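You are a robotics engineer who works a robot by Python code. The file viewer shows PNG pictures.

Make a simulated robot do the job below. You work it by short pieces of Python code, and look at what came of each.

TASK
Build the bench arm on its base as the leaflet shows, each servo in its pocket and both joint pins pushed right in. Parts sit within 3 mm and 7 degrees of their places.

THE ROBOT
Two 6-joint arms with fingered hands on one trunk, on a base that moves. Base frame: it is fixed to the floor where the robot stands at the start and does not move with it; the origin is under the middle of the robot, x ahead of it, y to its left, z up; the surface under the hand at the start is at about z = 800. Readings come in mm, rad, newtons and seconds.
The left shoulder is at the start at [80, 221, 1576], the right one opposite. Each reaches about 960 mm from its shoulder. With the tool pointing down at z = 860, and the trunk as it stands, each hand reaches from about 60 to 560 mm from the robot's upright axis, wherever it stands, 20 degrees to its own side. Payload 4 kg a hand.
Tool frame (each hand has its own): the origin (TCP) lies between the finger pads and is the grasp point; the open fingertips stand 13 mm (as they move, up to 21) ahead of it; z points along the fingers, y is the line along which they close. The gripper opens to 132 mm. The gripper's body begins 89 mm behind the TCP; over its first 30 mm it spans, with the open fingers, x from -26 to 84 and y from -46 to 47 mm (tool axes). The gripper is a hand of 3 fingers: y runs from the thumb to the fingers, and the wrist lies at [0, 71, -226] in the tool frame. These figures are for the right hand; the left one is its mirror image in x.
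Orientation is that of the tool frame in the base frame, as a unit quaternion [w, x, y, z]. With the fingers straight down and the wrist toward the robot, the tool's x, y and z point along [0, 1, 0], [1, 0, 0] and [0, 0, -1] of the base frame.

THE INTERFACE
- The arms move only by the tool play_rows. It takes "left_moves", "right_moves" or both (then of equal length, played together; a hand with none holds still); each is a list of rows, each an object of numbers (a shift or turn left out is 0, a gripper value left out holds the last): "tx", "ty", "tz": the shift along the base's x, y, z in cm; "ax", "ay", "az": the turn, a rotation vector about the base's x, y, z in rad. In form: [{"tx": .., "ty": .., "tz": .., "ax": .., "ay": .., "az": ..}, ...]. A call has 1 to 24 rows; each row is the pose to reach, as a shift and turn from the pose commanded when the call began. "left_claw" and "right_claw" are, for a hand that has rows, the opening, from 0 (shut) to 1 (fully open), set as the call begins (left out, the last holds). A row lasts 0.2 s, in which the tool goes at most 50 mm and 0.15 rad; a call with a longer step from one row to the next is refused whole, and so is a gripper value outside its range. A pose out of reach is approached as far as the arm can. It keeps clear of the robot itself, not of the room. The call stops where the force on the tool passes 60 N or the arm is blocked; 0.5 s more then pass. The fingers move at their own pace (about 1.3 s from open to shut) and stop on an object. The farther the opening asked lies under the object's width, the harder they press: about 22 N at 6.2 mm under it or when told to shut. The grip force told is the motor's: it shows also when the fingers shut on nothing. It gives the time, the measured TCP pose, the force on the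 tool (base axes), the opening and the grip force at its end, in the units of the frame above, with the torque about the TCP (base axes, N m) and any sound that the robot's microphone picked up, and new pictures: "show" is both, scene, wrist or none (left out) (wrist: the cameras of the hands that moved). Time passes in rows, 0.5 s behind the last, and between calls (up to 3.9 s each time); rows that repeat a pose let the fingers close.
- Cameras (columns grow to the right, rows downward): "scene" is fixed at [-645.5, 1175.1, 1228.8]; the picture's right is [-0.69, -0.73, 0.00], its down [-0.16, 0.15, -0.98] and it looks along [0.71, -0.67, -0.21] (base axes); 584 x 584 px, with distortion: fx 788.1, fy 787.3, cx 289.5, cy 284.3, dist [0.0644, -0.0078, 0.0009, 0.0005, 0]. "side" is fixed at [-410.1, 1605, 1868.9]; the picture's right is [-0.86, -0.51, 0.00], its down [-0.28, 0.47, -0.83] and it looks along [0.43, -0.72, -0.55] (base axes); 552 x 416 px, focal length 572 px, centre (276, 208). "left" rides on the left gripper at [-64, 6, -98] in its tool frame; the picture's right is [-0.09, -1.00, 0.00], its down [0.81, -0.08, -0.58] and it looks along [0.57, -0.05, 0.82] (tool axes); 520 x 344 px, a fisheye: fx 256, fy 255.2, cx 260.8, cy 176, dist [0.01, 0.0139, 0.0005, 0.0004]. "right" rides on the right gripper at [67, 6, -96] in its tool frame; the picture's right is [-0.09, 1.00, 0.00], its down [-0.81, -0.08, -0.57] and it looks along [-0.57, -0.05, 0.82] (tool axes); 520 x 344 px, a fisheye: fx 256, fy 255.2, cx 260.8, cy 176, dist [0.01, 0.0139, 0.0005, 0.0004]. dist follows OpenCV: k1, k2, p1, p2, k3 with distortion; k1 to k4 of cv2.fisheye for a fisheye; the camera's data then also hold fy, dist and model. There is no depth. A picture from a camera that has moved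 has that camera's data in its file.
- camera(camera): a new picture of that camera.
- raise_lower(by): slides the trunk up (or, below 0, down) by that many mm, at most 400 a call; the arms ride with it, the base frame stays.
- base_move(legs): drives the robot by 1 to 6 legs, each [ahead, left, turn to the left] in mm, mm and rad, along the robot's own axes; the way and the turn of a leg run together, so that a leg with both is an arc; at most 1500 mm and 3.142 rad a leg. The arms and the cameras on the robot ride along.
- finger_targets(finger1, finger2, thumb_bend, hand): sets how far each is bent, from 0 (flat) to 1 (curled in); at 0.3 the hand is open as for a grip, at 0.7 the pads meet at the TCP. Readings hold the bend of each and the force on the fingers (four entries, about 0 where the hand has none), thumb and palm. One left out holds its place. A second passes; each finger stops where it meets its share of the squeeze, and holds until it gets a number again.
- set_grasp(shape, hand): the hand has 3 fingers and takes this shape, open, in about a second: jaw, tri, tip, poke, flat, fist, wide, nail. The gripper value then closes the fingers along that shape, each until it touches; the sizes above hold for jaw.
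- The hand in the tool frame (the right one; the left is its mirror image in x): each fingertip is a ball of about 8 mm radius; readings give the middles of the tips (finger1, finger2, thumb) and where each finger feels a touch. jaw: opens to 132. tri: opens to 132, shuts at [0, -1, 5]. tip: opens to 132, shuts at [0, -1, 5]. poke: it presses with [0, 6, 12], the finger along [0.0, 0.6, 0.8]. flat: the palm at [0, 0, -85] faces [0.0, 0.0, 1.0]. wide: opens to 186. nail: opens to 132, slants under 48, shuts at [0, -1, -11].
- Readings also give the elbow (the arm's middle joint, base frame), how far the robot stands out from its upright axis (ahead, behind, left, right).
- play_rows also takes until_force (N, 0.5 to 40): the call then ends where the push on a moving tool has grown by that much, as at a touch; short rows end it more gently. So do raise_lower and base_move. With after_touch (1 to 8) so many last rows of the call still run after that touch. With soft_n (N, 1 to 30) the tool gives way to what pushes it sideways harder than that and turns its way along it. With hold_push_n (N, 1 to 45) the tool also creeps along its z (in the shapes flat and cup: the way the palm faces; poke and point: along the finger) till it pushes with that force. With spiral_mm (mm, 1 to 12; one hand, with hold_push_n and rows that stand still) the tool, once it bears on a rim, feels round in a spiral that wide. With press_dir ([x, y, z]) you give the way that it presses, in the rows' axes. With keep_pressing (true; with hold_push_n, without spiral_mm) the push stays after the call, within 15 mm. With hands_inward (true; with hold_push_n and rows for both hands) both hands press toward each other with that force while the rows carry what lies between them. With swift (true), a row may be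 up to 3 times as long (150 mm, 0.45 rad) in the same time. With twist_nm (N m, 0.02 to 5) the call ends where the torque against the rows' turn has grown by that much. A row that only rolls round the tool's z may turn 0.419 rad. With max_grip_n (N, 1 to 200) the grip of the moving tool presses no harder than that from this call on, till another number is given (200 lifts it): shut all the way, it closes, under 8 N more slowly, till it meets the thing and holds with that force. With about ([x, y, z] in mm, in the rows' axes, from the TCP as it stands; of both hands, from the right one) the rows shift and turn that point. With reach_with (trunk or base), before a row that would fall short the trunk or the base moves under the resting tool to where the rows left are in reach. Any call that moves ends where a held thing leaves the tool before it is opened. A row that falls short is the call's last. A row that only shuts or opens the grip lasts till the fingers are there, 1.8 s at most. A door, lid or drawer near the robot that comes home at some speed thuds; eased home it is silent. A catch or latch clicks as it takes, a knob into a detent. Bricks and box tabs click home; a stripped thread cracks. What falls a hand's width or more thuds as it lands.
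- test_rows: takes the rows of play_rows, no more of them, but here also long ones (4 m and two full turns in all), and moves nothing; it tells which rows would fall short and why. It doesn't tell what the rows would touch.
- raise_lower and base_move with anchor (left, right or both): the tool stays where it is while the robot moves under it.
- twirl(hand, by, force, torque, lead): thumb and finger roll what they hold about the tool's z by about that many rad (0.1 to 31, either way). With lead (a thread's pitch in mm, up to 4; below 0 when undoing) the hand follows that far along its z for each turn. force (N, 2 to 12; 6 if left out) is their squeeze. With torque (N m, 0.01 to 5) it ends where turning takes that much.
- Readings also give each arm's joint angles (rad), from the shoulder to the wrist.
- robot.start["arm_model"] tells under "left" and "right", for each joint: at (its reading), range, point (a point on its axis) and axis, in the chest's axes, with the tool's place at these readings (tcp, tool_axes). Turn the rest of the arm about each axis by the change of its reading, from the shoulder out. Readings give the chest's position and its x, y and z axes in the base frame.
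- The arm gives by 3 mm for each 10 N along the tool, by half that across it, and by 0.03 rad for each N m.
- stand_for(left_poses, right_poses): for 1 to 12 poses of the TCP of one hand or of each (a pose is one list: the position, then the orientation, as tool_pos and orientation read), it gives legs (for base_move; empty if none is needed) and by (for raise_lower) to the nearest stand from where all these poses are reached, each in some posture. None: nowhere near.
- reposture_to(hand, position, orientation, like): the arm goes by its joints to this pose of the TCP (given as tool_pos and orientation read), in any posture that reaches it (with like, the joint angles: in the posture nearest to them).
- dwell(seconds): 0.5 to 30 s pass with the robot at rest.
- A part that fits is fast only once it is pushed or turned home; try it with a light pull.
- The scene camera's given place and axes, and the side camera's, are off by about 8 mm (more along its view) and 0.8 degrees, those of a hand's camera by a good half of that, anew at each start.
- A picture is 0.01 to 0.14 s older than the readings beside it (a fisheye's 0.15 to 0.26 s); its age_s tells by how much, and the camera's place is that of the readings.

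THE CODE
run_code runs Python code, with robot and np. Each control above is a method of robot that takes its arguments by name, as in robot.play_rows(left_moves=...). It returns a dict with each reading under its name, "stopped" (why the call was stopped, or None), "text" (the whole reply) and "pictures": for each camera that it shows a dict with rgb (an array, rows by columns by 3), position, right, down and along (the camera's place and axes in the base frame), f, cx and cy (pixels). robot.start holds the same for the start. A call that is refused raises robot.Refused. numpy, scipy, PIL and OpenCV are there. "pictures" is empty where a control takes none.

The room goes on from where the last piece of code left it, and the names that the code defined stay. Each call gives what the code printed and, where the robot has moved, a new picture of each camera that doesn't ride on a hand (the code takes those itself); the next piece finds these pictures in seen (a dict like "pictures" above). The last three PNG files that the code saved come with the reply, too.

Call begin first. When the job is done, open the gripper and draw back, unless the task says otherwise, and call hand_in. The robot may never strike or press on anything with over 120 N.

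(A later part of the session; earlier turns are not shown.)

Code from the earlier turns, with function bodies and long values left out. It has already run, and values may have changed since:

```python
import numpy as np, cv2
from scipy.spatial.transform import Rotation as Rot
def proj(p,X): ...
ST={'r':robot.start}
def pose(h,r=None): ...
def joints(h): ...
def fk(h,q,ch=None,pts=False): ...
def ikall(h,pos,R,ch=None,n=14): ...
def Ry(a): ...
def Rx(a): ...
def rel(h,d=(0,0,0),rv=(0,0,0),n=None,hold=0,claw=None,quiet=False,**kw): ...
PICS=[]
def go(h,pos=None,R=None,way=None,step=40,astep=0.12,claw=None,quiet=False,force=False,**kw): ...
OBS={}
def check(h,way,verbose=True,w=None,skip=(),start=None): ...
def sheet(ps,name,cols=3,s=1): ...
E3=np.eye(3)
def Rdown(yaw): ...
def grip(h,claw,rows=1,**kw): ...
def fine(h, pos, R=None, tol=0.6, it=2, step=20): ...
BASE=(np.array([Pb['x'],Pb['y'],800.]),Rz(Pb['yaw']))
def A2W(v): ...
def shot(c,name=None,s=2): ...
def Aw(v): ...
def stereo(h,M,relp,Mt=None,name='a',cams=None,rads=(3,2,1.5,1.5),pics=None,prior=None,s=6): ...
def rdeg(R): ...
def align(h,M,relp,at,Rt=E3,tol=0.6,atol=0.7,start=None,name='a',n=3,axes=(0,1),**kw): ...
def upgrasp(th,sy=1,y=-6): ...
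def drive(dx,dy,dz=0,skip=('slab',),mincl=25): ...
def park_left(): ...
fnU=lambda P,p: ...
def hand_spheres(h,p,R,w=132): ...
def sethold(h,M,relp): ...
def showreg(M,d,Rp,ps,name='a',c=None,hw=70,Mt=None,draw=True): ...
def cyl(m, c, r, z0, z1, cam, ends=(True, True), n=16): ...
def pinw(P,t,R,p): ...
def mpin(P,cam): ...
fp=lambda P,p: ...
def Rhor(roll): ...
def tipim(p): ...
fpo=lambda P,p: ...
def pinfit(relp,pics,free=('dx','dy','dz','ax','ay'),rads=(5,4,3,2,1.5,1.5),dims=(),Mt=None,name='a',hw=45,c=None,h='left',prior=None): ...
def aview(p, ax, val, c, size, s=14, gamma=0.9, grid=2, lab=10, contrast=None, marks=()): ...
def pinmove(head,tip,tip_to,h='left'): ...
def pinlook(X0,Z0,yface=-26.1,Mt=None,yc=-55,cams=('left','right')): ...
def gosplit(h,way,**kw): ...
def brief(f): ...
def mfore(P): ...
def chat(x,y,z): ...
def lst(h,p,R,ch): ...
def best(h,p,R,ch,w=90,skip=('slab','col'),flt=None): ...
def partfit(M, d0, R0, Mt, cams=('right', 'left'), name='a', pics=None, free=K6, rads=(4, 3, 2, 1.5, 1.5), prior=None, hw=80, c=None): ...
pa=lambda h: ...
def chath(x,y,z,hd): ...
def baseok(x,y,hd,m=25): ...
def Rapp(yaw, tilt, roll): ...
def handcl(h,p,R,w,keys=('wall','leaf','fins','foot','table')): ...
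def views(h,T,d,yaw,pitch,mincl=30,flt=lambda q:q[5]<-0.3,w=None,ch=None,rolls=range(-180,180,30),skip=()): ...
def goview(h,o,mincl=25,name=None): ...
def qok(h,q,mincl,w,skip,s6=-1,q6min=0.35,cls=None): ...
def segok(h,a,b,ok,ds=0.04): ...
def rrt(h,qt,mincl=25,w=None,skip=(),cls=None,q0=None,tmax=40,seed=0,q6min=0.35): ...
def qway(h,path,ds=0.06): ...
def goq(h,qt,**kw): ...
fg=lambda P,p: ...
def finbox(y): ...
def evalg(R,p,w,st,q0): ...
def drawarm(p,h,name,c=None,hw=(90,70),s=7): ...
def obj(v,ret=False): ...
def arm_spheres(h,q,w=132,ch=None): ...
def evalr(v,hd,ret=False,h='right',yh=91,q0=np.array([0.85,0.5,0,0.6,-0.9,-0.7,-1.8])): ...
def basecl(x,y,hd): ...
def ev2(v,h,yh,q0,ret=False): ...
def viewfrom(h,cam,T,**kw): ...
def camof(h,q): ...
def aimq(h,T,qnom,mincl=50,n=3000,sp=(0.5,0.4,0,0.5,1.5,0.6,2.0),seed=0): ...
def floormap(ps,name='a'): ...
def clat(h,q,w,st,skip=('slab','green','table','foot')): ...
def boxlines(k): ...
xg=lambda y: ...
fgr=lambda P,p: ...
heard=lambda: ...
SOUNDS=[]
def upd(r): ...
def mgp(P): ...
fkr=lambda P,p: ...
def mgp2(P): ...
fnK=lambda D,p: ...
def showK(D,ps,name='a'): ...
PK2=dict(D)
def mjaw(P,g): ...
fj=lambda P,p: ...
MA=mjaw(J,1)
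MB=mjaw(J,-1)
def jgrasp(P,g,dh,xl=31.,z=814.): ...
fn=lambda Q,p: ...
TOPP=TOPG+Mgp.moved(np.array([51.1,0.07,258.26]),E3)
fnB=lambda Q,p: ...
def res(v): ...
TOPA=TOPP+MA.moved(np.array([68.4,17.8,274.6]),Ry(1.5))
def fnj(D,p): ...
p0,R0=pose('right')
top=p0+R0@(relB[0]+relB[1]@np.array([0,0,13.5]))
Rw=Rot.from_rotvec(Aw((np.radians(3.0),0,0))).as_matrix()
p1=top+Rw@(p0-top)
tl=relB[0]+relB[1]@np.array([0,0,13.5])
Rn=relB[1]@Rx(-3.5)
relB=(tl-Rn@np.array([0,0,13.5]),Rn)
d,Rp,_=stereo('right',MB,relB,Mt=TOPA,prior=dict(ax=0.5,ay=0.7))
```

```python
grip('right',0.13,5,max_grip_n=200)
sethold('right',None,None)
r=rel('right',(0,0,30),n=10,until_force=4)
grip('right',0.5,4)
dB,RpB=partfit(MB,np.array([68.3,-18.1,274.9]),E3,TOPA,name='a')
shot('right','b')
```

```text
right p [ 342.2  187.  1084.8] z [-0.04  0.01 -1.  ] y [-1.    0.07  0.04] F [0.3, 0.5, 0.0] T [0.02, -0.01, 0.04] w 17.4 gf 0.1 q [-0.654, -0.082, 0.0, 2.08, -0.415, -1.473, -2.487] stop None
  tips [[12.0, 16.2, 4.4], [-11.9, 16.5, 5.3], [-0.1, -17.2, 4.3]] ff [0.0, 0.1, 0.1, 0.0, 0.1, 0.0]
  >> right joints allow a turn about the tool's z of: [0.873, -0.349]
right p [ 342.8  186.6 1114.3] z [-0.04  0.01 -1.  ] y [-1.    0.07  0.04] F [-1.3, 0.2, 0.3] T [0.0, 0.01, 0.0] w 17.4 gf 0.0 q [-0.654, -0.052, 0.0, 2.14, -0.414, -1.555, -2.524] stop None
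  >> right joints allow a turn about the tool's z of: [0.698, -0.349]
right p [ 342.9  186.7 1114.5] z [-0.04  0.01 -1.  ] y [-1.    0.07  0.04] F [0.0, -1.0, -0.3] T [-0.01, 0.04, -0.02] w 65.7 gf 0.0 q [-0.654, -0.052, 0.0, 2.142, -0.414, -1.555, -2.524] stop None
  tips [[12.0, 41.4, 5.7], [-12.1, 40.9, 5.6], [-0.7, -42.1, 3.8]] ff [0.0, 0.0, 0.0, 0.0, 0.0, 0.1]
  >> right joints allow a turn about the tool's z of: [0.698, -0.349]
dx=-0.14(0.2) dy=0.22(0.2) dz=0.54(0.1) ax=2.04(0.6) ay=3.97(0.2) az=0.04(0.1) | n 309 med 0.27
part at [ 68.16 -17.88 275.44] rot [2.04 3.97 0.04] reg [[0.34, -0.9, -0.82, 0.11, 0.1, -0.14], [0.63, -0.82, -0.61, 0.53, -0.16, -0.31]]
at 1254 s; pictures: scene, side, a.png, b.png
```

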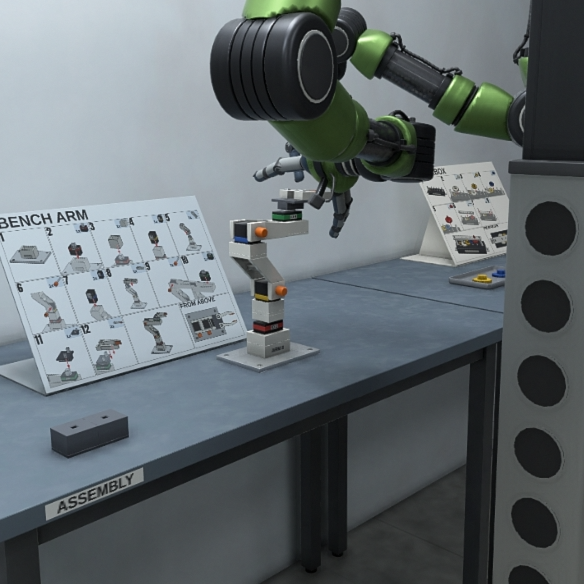

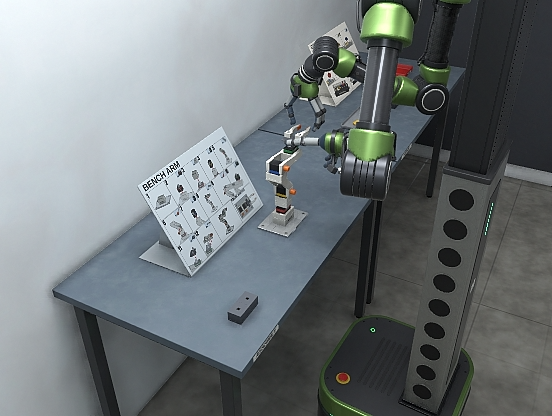

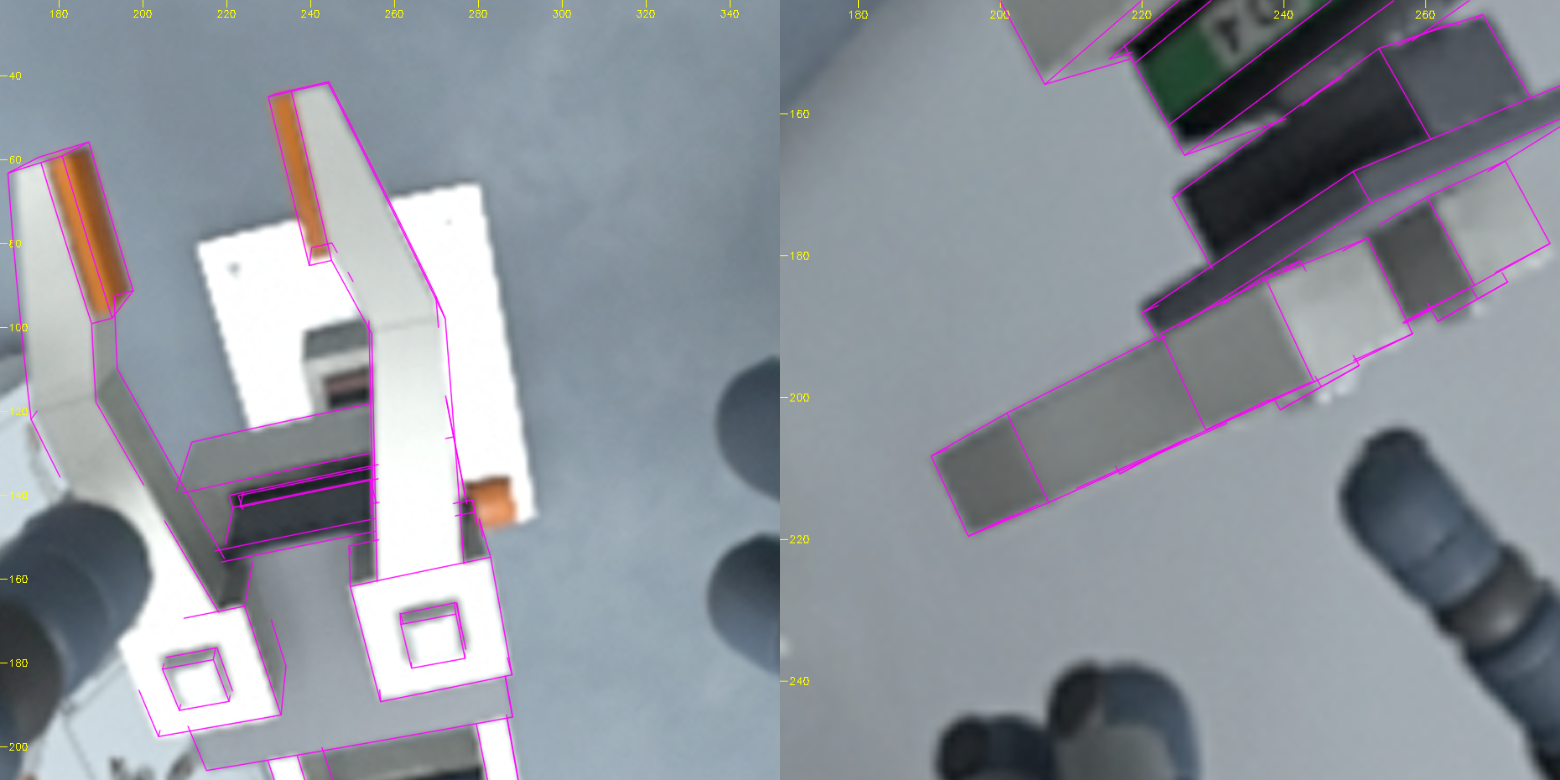

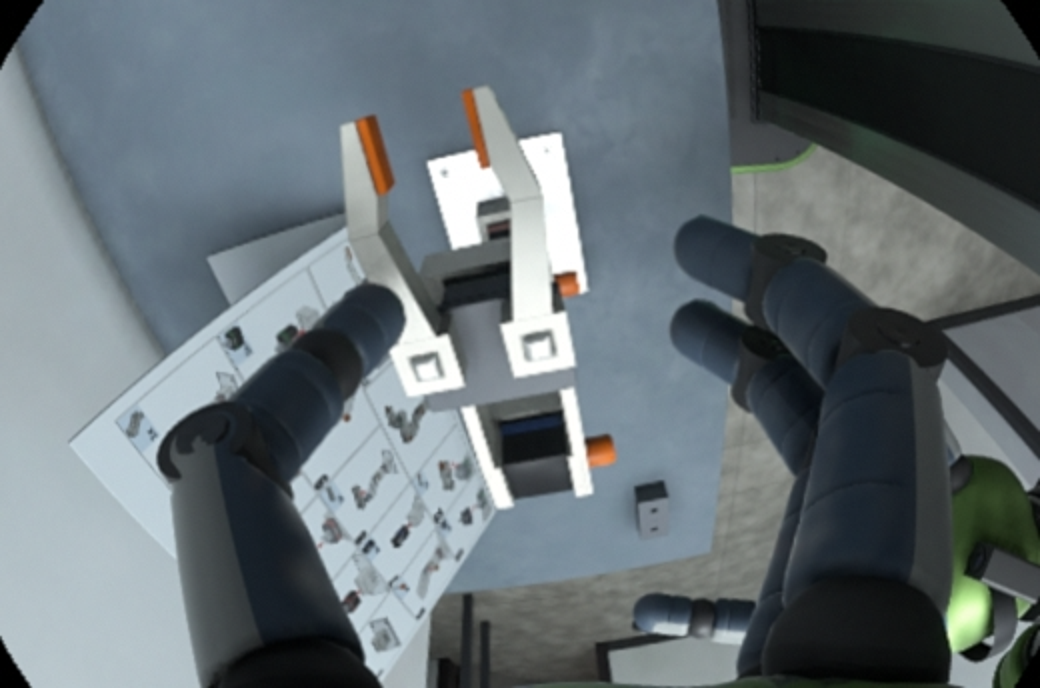

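```python
OBS['jawB']=(A2W((102,-19,280)),BASE[1],(45,12,11))
names=[k for k,v in globals().items() if isinstance(v,list) and len(v) and isinstance(v[0],dict) and 'rgb' in v[0]]
lc=np.array(OBS['leaf'][0]); lR=OBS['leaf'][1]
cand=[]
allp=[(k+str(i),p) for k in names for i,p in enumerate(globals()[k]) if isinstance(p,dict) and 'rgb' in p]+[(k,v) for k,v in list(globals().items()) if isinstance(v,dict) and 'rgb' in v]
for nm,p in allp:
    try:
        pos=np.array(p['position']); al=np.array(p['along'])
    except Exception as e: continue
    v=lR.T@(pos-lc)
    if v[2]>30 and v[2]<260 and abs(v[0])<260 and abs(v[1])<200 and -(lR.T@al)[2]>0.6: cand.append(nm); print(nm,np.round(v),np.round(lR.T@al,2))
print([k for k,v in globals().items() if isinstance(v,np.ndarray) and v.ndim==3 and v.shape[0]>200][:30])
print(PK2)
```

```text
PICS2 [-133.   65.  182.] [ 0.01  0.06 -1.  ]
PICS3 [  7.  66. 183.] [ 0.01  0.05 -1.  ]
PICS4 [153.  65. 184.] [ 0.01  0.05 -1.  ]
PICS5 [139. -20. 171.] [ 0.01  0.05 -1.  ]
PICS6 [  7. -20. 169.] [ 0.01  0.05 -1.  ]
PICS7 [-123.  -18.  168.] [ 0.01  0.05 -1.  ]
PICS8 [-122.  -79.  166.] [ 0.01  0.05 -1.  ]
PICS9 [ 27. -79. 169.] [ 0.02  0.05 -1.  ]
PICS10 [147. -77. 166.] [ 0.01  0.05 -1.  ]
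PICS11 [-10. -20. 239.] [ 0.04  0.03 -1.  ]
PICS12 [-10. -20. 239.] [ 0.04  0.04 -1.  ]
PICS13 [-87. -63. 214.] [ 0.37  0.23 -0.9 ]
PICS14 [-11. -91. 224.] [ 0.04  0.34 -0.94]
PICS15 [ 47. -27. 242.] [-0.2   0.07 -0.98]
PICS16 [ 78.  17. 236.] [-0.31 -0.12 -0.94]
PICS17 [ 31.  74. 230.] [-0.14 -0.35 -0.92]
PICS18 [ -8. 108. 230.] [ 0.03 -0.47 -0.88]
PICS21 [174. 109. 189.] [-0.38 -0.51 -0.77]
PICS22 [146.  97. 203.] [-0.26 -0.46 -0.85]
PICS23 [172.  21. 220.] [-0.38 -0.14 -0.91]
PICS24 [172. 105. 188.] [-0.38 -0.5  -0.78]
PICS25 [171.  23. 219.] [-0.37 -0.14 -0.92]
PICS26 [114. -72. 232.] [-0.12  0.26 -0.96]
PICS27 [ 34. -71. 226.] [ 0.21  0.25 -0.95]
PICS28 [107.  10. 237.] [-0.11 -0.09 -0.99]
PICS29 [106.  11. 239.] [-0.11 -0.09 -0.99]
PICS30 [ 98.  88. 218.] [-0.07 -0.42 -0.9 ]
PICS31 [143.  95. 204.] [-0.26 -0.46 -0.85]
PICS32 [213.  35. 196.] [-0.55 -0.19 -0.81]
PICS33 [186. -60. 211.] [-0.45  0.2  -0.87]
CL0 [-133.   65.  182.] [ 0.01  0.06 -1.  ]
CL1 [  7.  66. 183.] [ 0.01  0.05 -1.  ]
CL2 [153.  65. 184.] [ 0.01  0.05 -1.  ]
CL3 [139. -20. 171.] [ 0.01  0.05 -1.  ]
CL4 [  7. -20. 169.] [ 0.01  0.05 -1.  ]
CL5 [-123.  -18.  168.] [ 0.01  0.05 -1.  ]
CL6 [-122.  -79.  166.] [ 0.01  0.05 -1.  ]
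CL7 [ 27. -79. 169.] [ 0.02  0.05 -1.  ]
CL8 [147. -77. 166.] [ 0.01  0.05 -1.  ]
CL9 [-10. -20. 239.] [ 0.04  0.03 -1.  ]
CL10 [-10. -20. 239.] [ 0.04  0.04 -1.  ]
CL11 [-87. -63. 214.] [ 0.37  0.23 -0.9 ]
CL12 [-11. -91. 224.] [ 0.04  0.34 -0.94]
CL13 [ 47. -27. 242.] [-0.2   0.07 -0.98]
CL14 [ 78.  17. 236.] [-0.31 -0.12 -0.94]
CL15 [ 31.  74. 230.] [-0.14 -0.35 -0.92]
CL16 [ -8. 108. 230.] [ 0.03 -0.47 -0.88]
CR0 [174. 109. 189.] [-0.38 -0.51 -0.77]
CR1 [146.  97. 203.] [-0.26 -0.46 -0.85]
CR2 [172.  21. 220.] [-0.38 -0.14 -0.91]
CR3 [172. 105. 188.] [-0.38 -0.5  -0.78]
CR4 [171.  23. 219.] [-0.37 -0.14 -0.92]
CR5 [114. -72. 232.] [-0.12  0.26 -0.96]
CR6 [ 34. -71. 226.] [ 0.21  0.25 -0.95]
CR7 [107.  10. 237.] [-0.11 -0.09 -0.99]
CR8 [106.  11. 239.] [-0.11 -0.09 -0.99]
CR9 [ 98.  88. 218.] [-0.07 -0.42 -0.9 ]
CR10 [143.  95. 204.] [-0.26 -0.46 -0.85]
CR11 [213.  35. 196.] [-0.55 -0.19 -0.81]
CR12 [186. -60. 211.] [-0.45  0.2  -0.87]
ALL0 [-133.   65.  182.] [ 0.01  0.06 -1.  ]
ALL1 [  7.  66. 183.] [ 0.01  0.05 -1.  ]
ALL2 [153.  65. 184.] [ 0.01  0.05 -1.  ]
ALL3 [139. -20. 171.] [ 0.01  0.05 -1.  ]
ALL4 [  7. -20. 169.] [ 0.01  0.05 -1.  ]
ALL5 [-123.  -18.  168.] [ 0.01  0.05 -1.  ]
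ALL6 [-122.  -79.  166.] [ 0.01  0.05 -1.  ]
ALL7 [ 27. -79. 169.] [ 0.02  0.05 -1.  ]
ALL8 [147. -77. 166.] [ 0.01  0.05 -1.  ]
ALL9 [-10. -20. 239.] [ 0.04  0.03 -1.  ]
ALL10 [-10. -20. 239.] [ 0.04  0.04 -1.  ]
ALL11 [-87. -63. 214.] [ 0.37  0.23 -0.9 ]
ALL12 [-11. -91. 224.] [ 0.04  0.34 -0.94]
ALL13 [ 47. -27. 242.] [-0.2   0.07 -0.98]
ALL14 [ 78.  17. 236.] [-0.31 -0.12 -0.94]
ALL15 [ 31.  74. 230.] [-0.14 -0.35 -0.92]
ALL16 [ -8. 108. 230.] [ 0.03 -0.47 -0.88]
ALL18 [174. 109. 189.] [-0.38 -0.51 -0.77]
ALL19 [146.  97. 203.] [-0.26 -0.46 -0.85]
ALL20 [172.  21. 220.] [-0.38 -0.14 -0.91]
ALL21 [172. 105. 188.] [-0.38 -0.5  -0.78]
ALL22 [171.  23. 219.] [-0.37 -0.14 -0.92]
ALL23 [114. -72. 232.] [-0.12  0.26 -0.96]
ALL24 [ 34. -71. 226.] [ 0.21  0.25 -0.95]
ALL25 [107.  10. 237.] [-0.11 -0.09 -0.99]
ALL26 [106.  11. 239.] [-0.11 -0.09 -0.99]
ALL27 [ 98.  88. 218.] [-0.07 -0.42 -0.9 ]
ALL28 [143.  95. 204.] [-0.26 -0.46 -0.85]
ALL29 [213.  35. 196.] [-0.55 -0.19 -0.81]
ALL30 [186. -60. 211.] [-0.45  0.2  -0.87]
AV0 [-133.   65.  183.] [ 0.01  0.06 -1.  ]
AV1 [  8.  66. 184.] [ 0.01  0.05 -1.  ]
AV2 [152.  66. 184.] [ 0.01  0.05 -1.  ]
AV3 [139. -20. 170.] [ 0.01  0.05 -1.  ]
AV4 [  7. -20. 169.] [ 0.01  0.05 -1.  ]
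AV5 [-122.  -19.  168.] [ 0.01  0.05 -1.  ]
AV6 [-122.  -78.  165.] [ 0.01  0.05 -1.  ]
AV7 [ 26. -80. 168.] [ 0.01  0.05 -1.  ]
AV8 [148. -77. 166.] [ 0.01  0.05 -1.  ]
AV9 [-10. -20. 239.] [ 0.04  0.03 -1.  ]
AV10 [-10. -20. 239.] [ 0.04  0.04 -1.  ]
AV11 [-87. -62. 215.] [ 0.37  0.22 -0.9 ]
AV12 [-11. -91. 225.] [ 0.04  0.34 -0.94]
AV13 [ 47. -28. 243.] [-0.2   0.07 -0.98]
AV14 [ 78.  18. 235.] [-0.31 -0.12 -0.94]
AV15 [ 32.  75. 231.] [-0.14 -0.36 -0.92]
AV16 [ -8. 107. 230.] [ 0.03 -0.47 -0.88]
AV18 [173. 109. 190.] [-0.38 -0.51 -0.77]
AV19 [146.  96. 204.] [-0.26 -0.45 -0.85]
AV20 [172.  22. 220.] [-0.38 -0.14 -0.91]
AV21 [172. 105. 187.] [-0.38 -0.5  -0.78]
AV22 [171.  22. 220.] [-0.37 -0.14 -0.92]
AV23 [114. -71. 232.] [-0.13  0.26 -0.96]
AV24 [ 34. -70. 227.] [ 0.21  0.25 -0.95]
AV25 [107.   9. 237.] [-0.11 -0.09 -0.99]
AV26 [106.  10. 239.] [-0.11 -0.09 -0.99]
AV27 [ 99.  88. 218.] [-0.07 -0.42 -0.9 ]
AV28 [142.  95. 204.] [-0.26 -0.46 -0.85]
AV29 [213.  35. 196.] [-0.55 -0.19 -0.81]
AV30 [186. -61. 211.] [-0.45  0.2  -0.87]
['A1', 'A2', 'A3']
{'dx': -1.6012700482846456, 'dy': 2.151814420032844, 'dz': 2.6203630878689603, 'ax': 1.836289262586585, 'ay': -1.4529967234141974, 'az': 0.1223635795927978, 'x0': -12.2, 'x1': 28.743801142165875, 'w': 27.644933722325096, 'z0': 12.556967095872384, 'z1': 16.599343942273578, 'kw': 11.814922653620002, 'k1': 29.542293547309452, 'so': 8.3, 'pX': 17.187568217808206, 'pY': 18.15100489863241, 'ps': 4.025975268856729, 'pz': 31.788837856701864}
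at 1254 s; pictures: none, as the robot has not moved
```

```python
def rect(p,u0,u1,v0,v1,s=8):
    us=np.arange(u0,u1,1/s); vs=np.arange(v1,v0,-1/s)
    Uu,Vv=np.meshgrid(us,vs)
    W=lc+Uu[...,None]*lR[:,0]+Vv[...,None]*lR[:,1]
    uv=proj(p,W.reshape(-1,3)).reshape(Uu.shape+(2,)).astype(np.float32)
    return cv2.remap(np.ascontiguousarray(p['rgb']),uv[...,0],uv[...,1],cv2.INTER_CUBIC)
ims=[rect(PICS[5],90,215,-65,45,7),rect(PICS[8],-215,-90,-152,-42,7),rect(PICS[9],-50,75,-152,-42,7),rect(PICS[10],75,200,-152,-42,7)]
sheet(ims,'a',cols=2)
ims=[rect(PICS[8],-150,-25,-152,-42,7),rect(PICS[7],-150,-25,-65,45,7),rect(PICS[6],-60,65,-65,45,7),rect(PICS[6],20,145,-65,45,7)]
sheet(ims,'b',cols=2)
```

```text
at 1254 s; pictures: a.png, b.png
```

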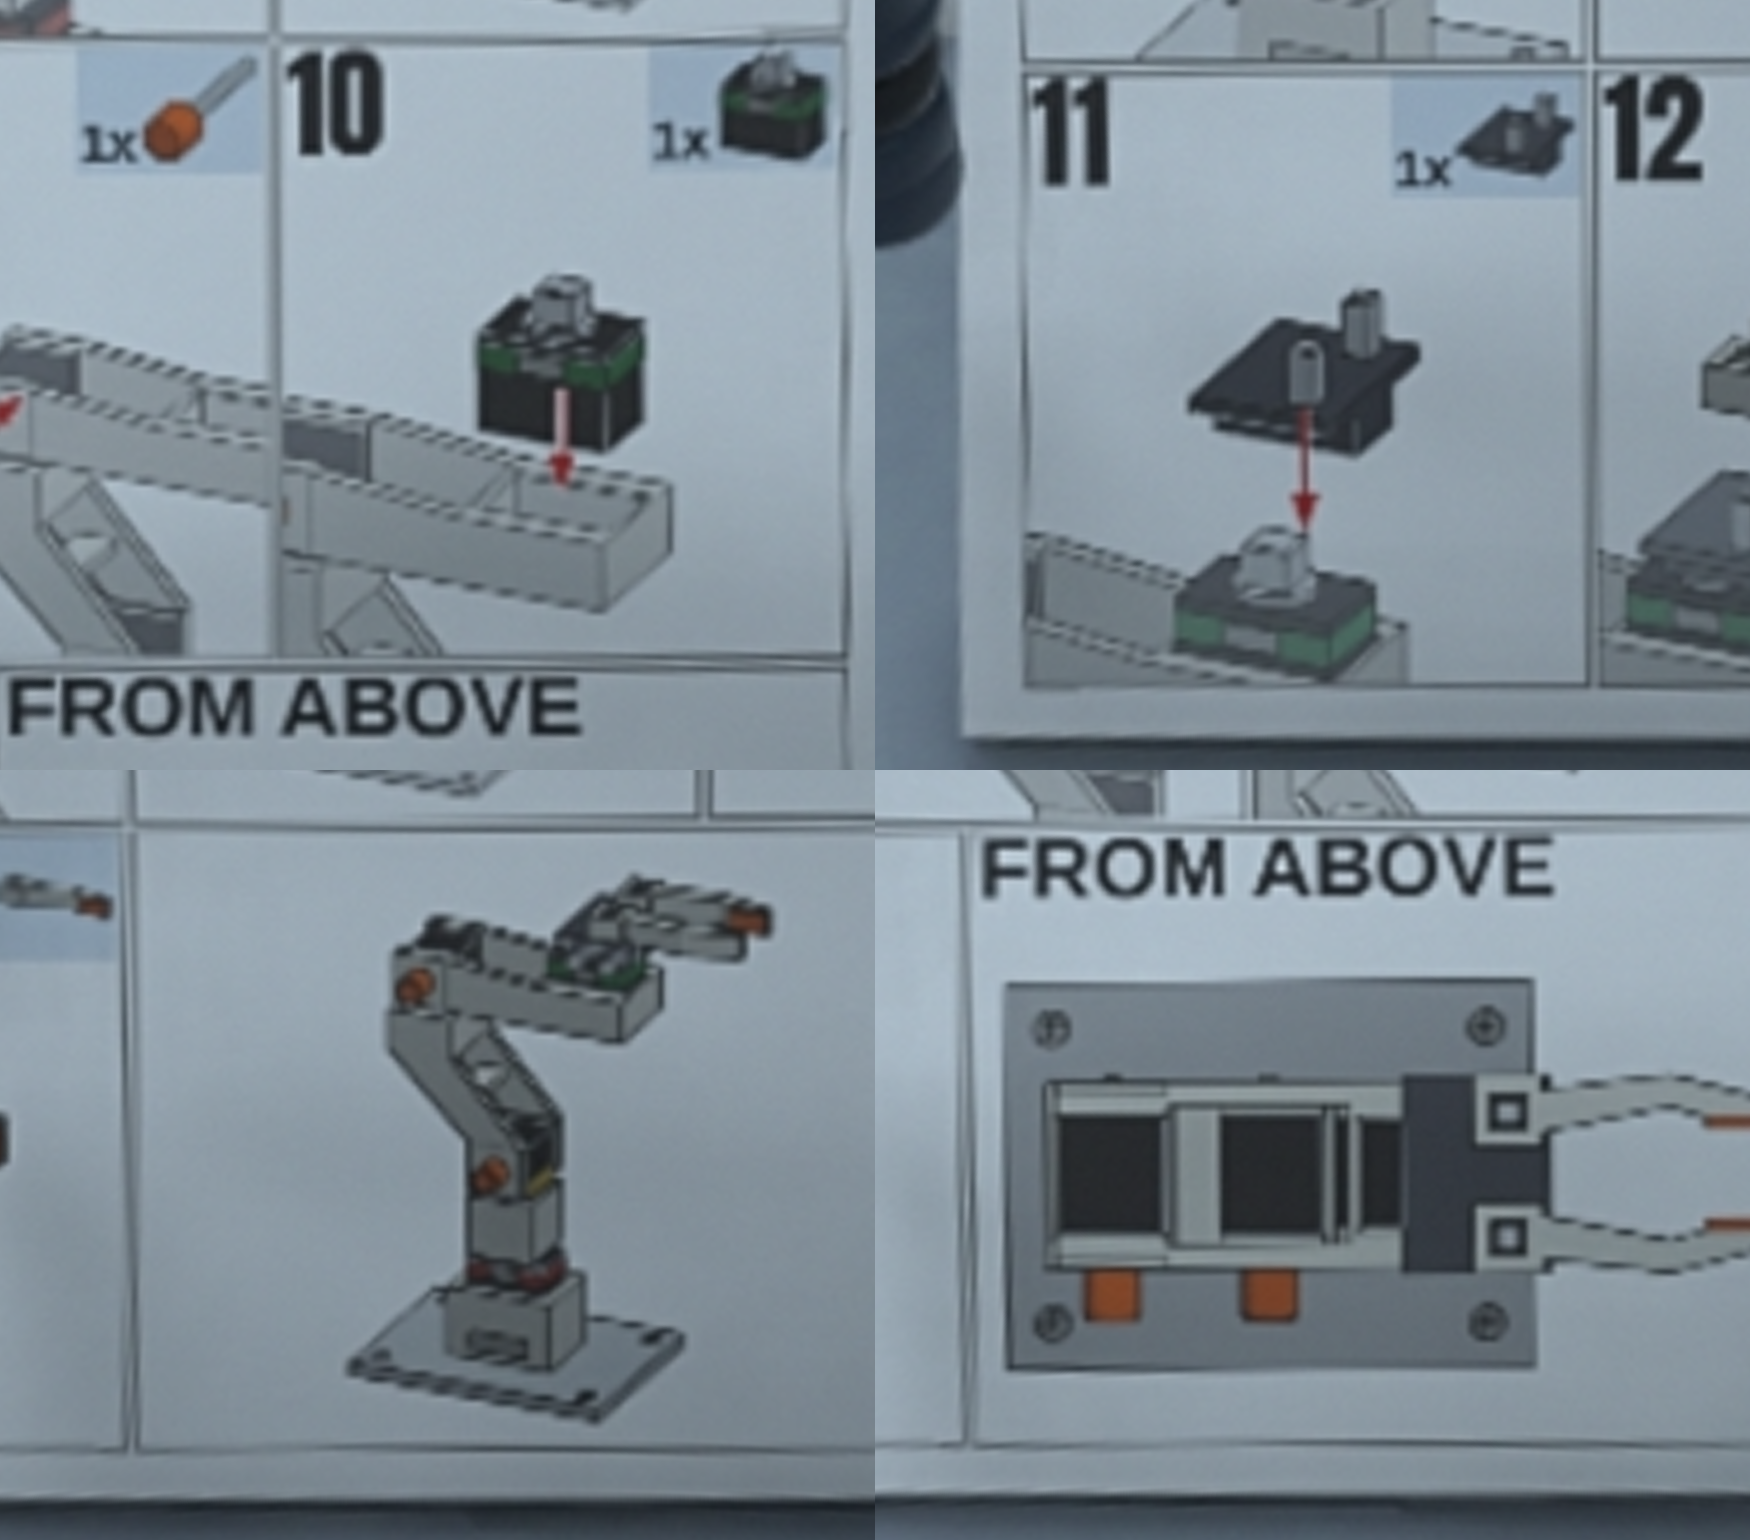

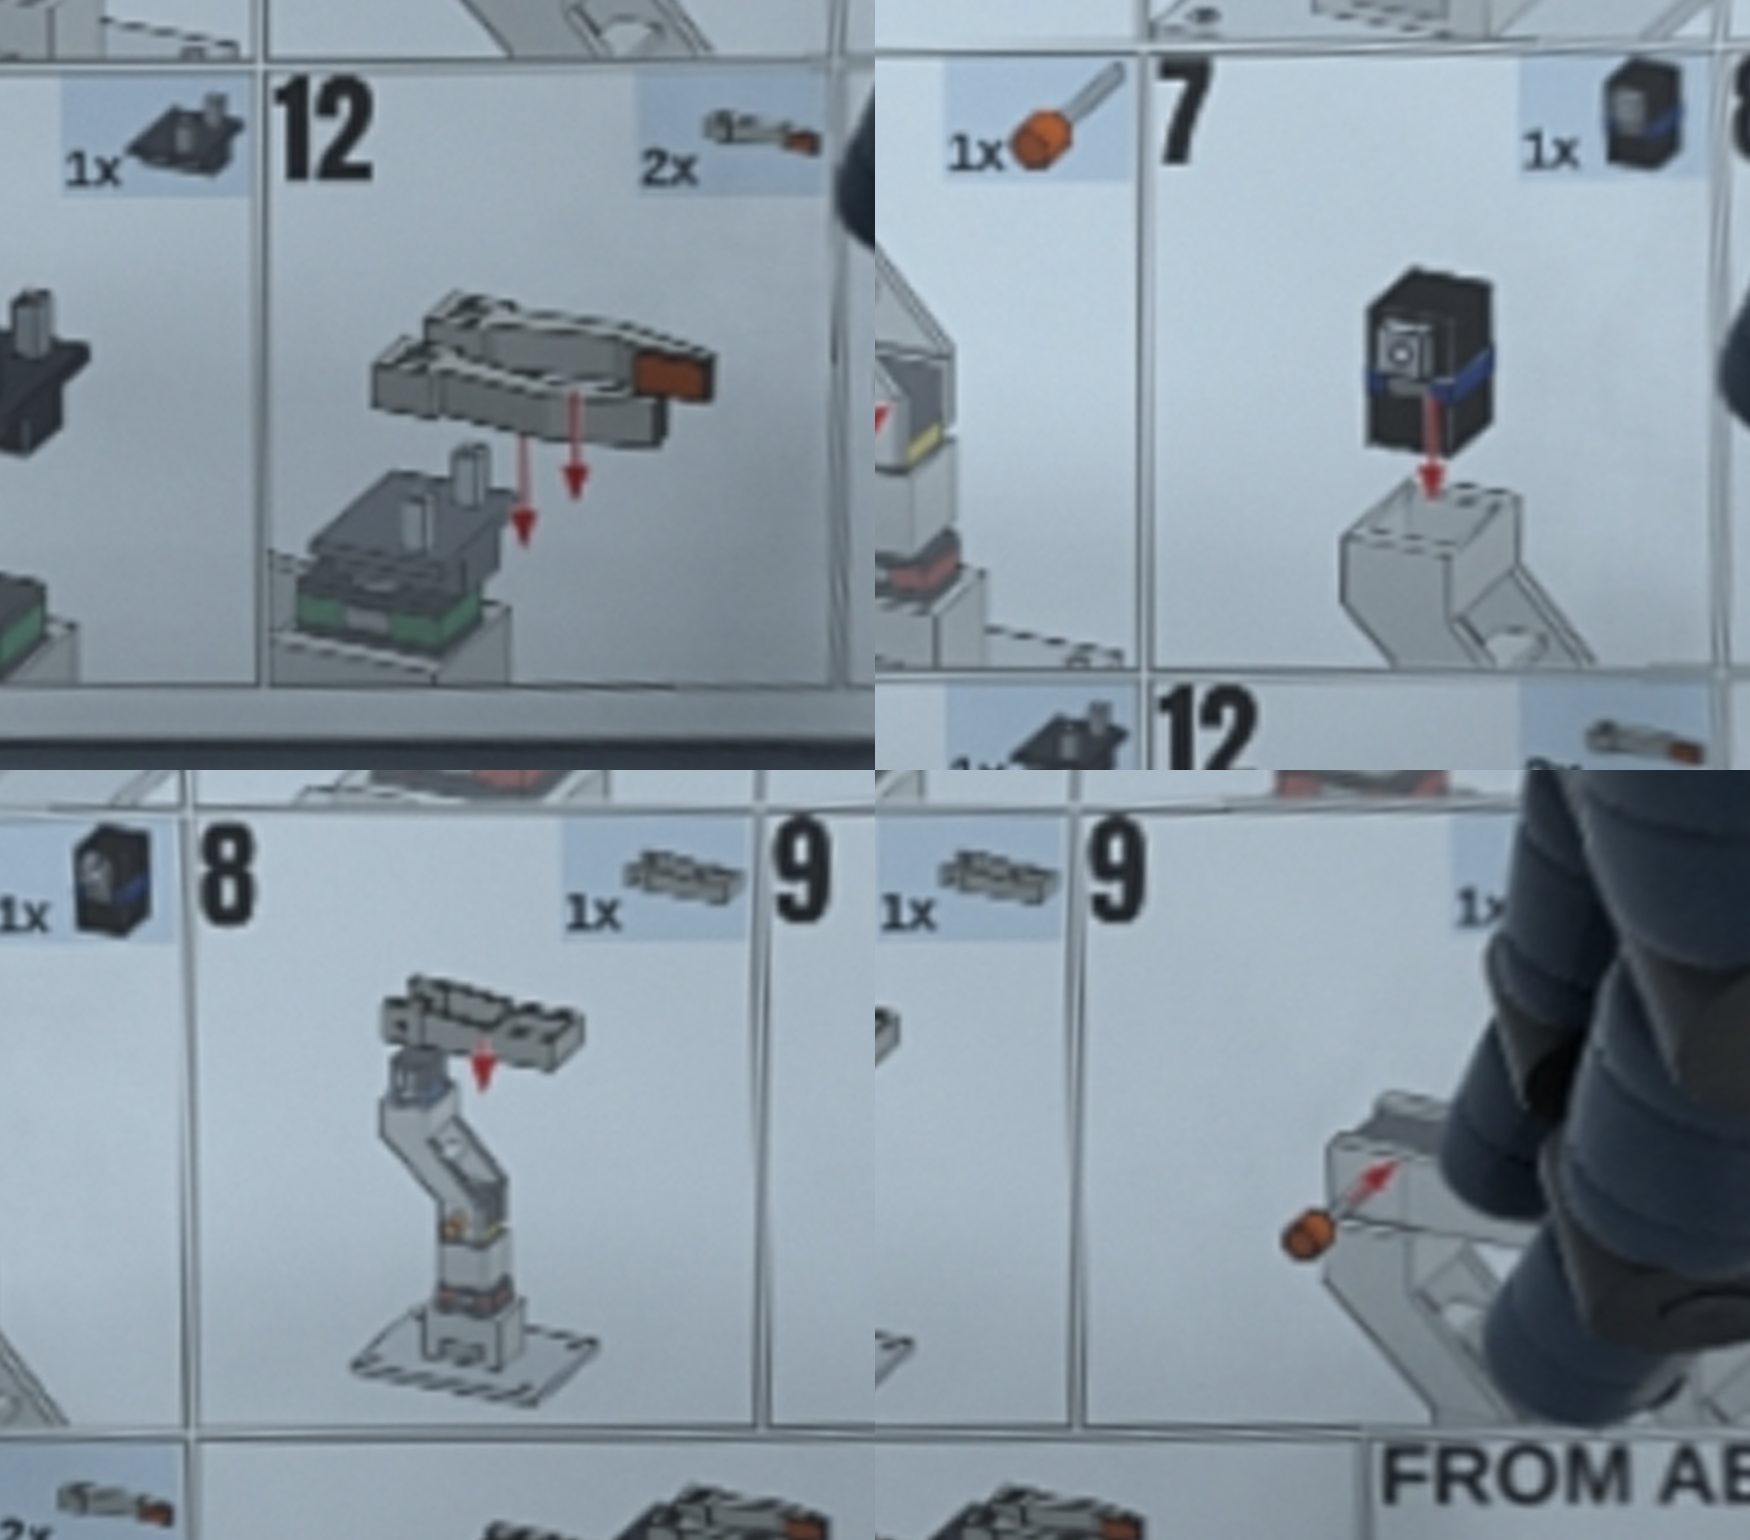

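```python
p0,R0=pose('right')
Rm=Rdown(170)
way=[(p0+[0,0,25],R0),(np.array([400,110,1150.]),Rm),(np.array([440,30,1130.]),Rm)]
print(check('right',way,True,w=66))
go('right',way=way)
grip('right',0,7,max_grip_n=8)
R87=Rdown(-87.46)
qt=[q for q,m in ikall('right',np.array([431,61,1105.]),R87) if q[5]<0][0]; print(qt)
path=rrt('right',qt,mincl=60,cls={'col':15,'slab':30})
print(None if path is None else [(np.round(fk('right',q)[0]).tolist(),np.round(q,2).tolist()) for q in path])
```

```text
check right err 0.0 margin 0.15 q [-0.16  0.04  0.    2.08 -0.21 -1.45 -2.86] {'gpA': 38, 'jawA': 34, 'jawB': 41}
(6.723498715980678e-09, 0.1465982054568138, array([-0.16,  0.04,  0.  ,  2.08, -0.21, -1.45, -2.86]))
right p [ 440.2   29.9 1131. ] z [-0.  0. -1.] y [-0.98  0.17  0.  ] F [0.4, -0.9, -0.4] T [0.03, 0.01, -0.02] w 65.8 gf 0.0 q [-0.159, 0.031, 0.0, 2.093, -0.211, -1.457, -2.855] stop None
  >> right joints allow a turn about the tool's z of: [1.222, 0.0]
right p [ 440.    30.3 1130.7] z [ 0. -0. -1.] y [-0.98  0.18 -0.  ] F [-0.8, 0.5, 0.5] T [-0.01, 0.01, -0.03] w 0.0 gf 8.2 q [-0.162, 0.028, 0.0, 2.093, -0.216, -1.454, -2.855] stop None
  tips [[11.8, 3.1, 5.4], [-12.4, 5.0, 4.3], [-0.4, -2.5, 3.1]] ff [0.0, 0.0, 0.0, 0.0, 0.1, 0.0]
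  >> right joints allow a turn about the tool's z of: [1.222, 0.0]
[-0.02  0.16  0.    1.85  0.75 -1.92  1.84]
[([436.0, 28.0, 1132.0], [-0.16, 0.03, 0.0, 2.09, -0.22, -1.45, -2.86]), ([559.0, 94.0, 1189.0], [-0.06, 0.11, 0.0, 1.96, 0.33, -1.71, -0.05]), ([431.0, 61.0, 1105.0], [-0.02, 0.16, 0.0, 1.85, 0.75, -1.92, 1.84])]
at 1260 s; pictures: scene, side
```

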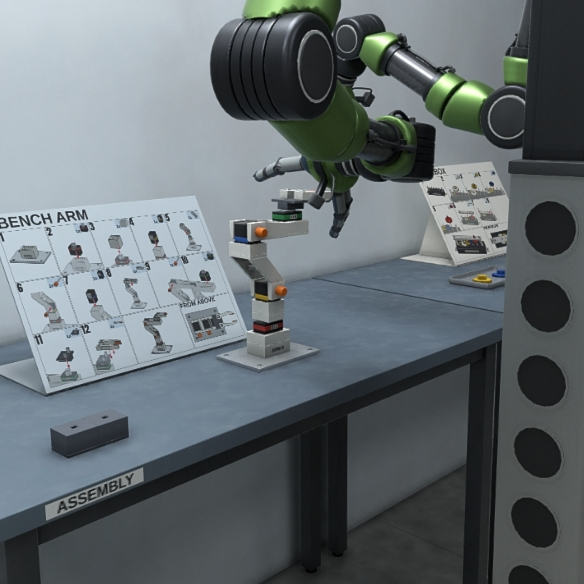

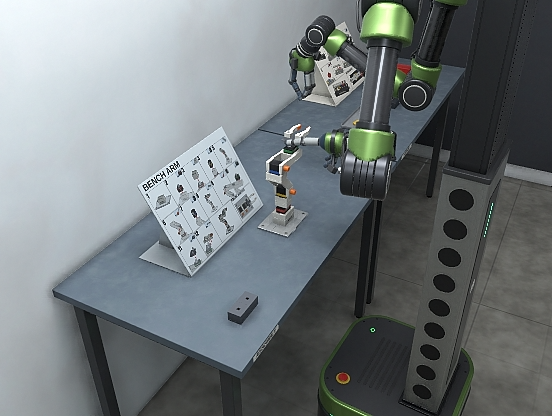

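```python
for a,b in zip(path[:-1],path[1:]):
    gosplit('right',qway('right',[a,b])); print(np.abs(joints('right')-b).max())
grip('right',0.08,4)
tips=np.array(ST['r']['right_fingertips']); fy=tips[:2,1].mean()
tg=A2W((60-fy,0,289+13+15))
way=[(np.array([400,150,1145.]),R87),(tg+[0,0,20],R87),(tg,R87)]
print(tg,check('right',way,True,w=10))
```

```text
right p [ 544.9  121.6 1196.8] z [ 0.72  0.57 -0.39] y [0.29 0.26 0.92] F [0.5, 0.5, -0.1] T [-0.01, 0.0, 0.0] w 0.0 gf 7.7 q [-0.068, 0.091, 0.0, 2.0, 0.244, -1.679, -0.536] stop None
  >> right joints allow a turn about the tool's z of: [3.665, -2.094]
right p [ 555.8   92.6 1188.2] z [ 0.83  0.36 -0.43] y [ 0.5  -0.11  0.86] F [0.0, -0.6, 0.4] T [0.01, 0.0, 0.03] w 0.0 gf 7.9 q [-0.051, 0.098, 0.0, 1.983, 0.339, -1.716, -0.058] stop None
  >> right joints allow a turn about the tool's z of: [3.142, -2.967]
0.020460923756441485
right p [ 432.4   61.1 1106.9] z [-0.  0. -1.] y [ 0.04 -1.   -0.  ] F [-0.2, 0.0, -0.7] T [0.03, -0.03, -0.01] w 0.0 gf 8.1 q [-0.012, 0.157, 0.0, 1.861, 0.759, -1.925, 1.847] stop None
  >> right joints allow a turn about the tool's z of: [1.222, 0.0]
0.013913756640660191
right p [ 432.4   61.1 1106.9] z [-0.  0. -1.] y [ 0.04 -1.   -0.  ] F [-0.2, 0.1, 0.1] T [-0.03, 0.0, 0.01] w 10.6 gf 0.0 q [-0.01, 0.157, 0.0, 1.859, 0.759, -1.925, 1.847] stop None
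  tips [[12.1, 13.1, 5.2], [-12.5, 12.8, 5.8], [-0.1, -13.6, 3.2]] ff [0.0, 0.1, 0.0, 0.0, 0.1, 0.0]
  >> right joints allow a turn about the tool's z of: [1.222, 0.0]
check right err 0.0 margin 0.09 q [-0.48  0.11  0.    1.95  0.63 -1.69  2.2 ] {'foreA': 57, 'greenA': 32, 'gpA': 11, 'jawA': 12, 'jawB': 12}
[ 362.48  238.09 1117.  ] (1.5570344768634443e-07, 0.09405128928944961, array([-0.48,  0.11,  0.  ,  1.95,  0.63, -1.69,  2.2 ]))
at 1280 s; pictures: scene, side
```

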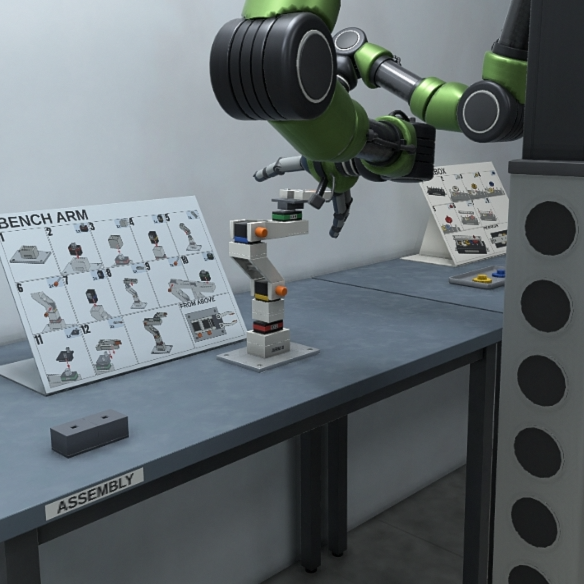

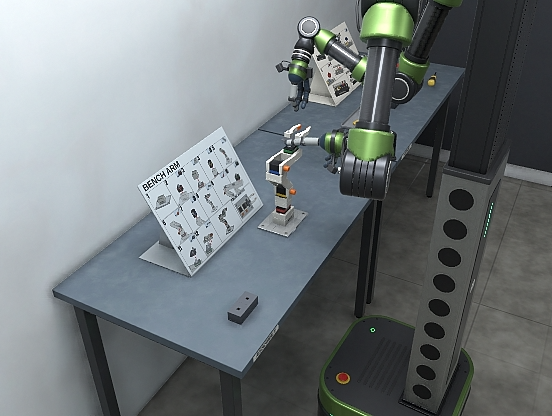

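```python
go('right',way=way,step=20)
fine('right',tg,R87,it=1)
MJA=MA.moved(np.array([68.3,18.2,275.2]),Ry(3)); MJB=MB.moved(np.array([68.3,-18.1,275.4]),Ry(3.5))
dA,RpA=partfit(MA,np.array([68.3,18.2,275.2]),Ry(3),TOPP+MJB,name='a')
dB,RpB=partfit(MB,np.array([68.3,-18.1,275.2]),Ry(3),TOPP+MJA,name='b')
ps=ST['ps']; p,R=pose('right'); tips=np.array(ST['r']['right_fingertips'])
print('tips in A',(tips@R.T+p+ps[0]['reg'][:3]*0-BASE[0])@BASE[1], ps[0]['reg'])
shot('right','c')
```

```text
right p [ 362.3  238.8 1115.5] z [ 0.  0. -1.] y [ 0.04 -1.    0.  ] F [0.2, 0.4, 0.5] T [-0.03, -0.03, -0.02] w 10.6 gf 0.0 q [-0.48, 0.105, 0.0, 1.957, 0.628, -1.693, 2.206] stop None
  >> right joints allow a turn about the tool's z of: [0.873, -0.524]
fine right [ 362.31  237.63 1117.11] err [ 0.17  0.45 -0.11] [ 0.4   0.22 -0.37] F [-0.3, 0.8, -0.3]
dx=-0.02(0.2) dy=-0.37(0.2) dz=0.14(0.3) ax=0.05(0.8) ay=1.76(0.3) az=0.02(0.2) | n 191 med 0.3
part at [ 68.29  17.83 275.34] rot [0.05 4.76 0.01] reg [[-0.51, -0.81, 0.28, -0.06, -0.01, 0.06], [0.37, -1.55, -0.28, 0.71, -0.12, -0.23]]
dx=2.59(2.4) dy=3.01(2.5) dz=0.26(0.2) ax=1.79(1.1) ay=0.79(0.2) az=-0.41(0.8) | n 142 med 0.21
part at [ 70.9  -15.09 275.32] rot [ 1.78  3.79 -0.46] reg [[-0.86, -1.31, -0.57, 0.13, -0.04, 0.01], [0.56, -1.03, -0.51, 0.6, -0.15, -0.37]]
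tips in A [[ 60.58  11.69 311.13]
 [ 60.42 -12.9  310.43]
 [ 33.94  -0.66 312.92]] [-0.86 -1.31 -0.57  0.13 -0.04  0.01]
at 1286 s; pictures: scene, side, a.png, b.png, c.png
```

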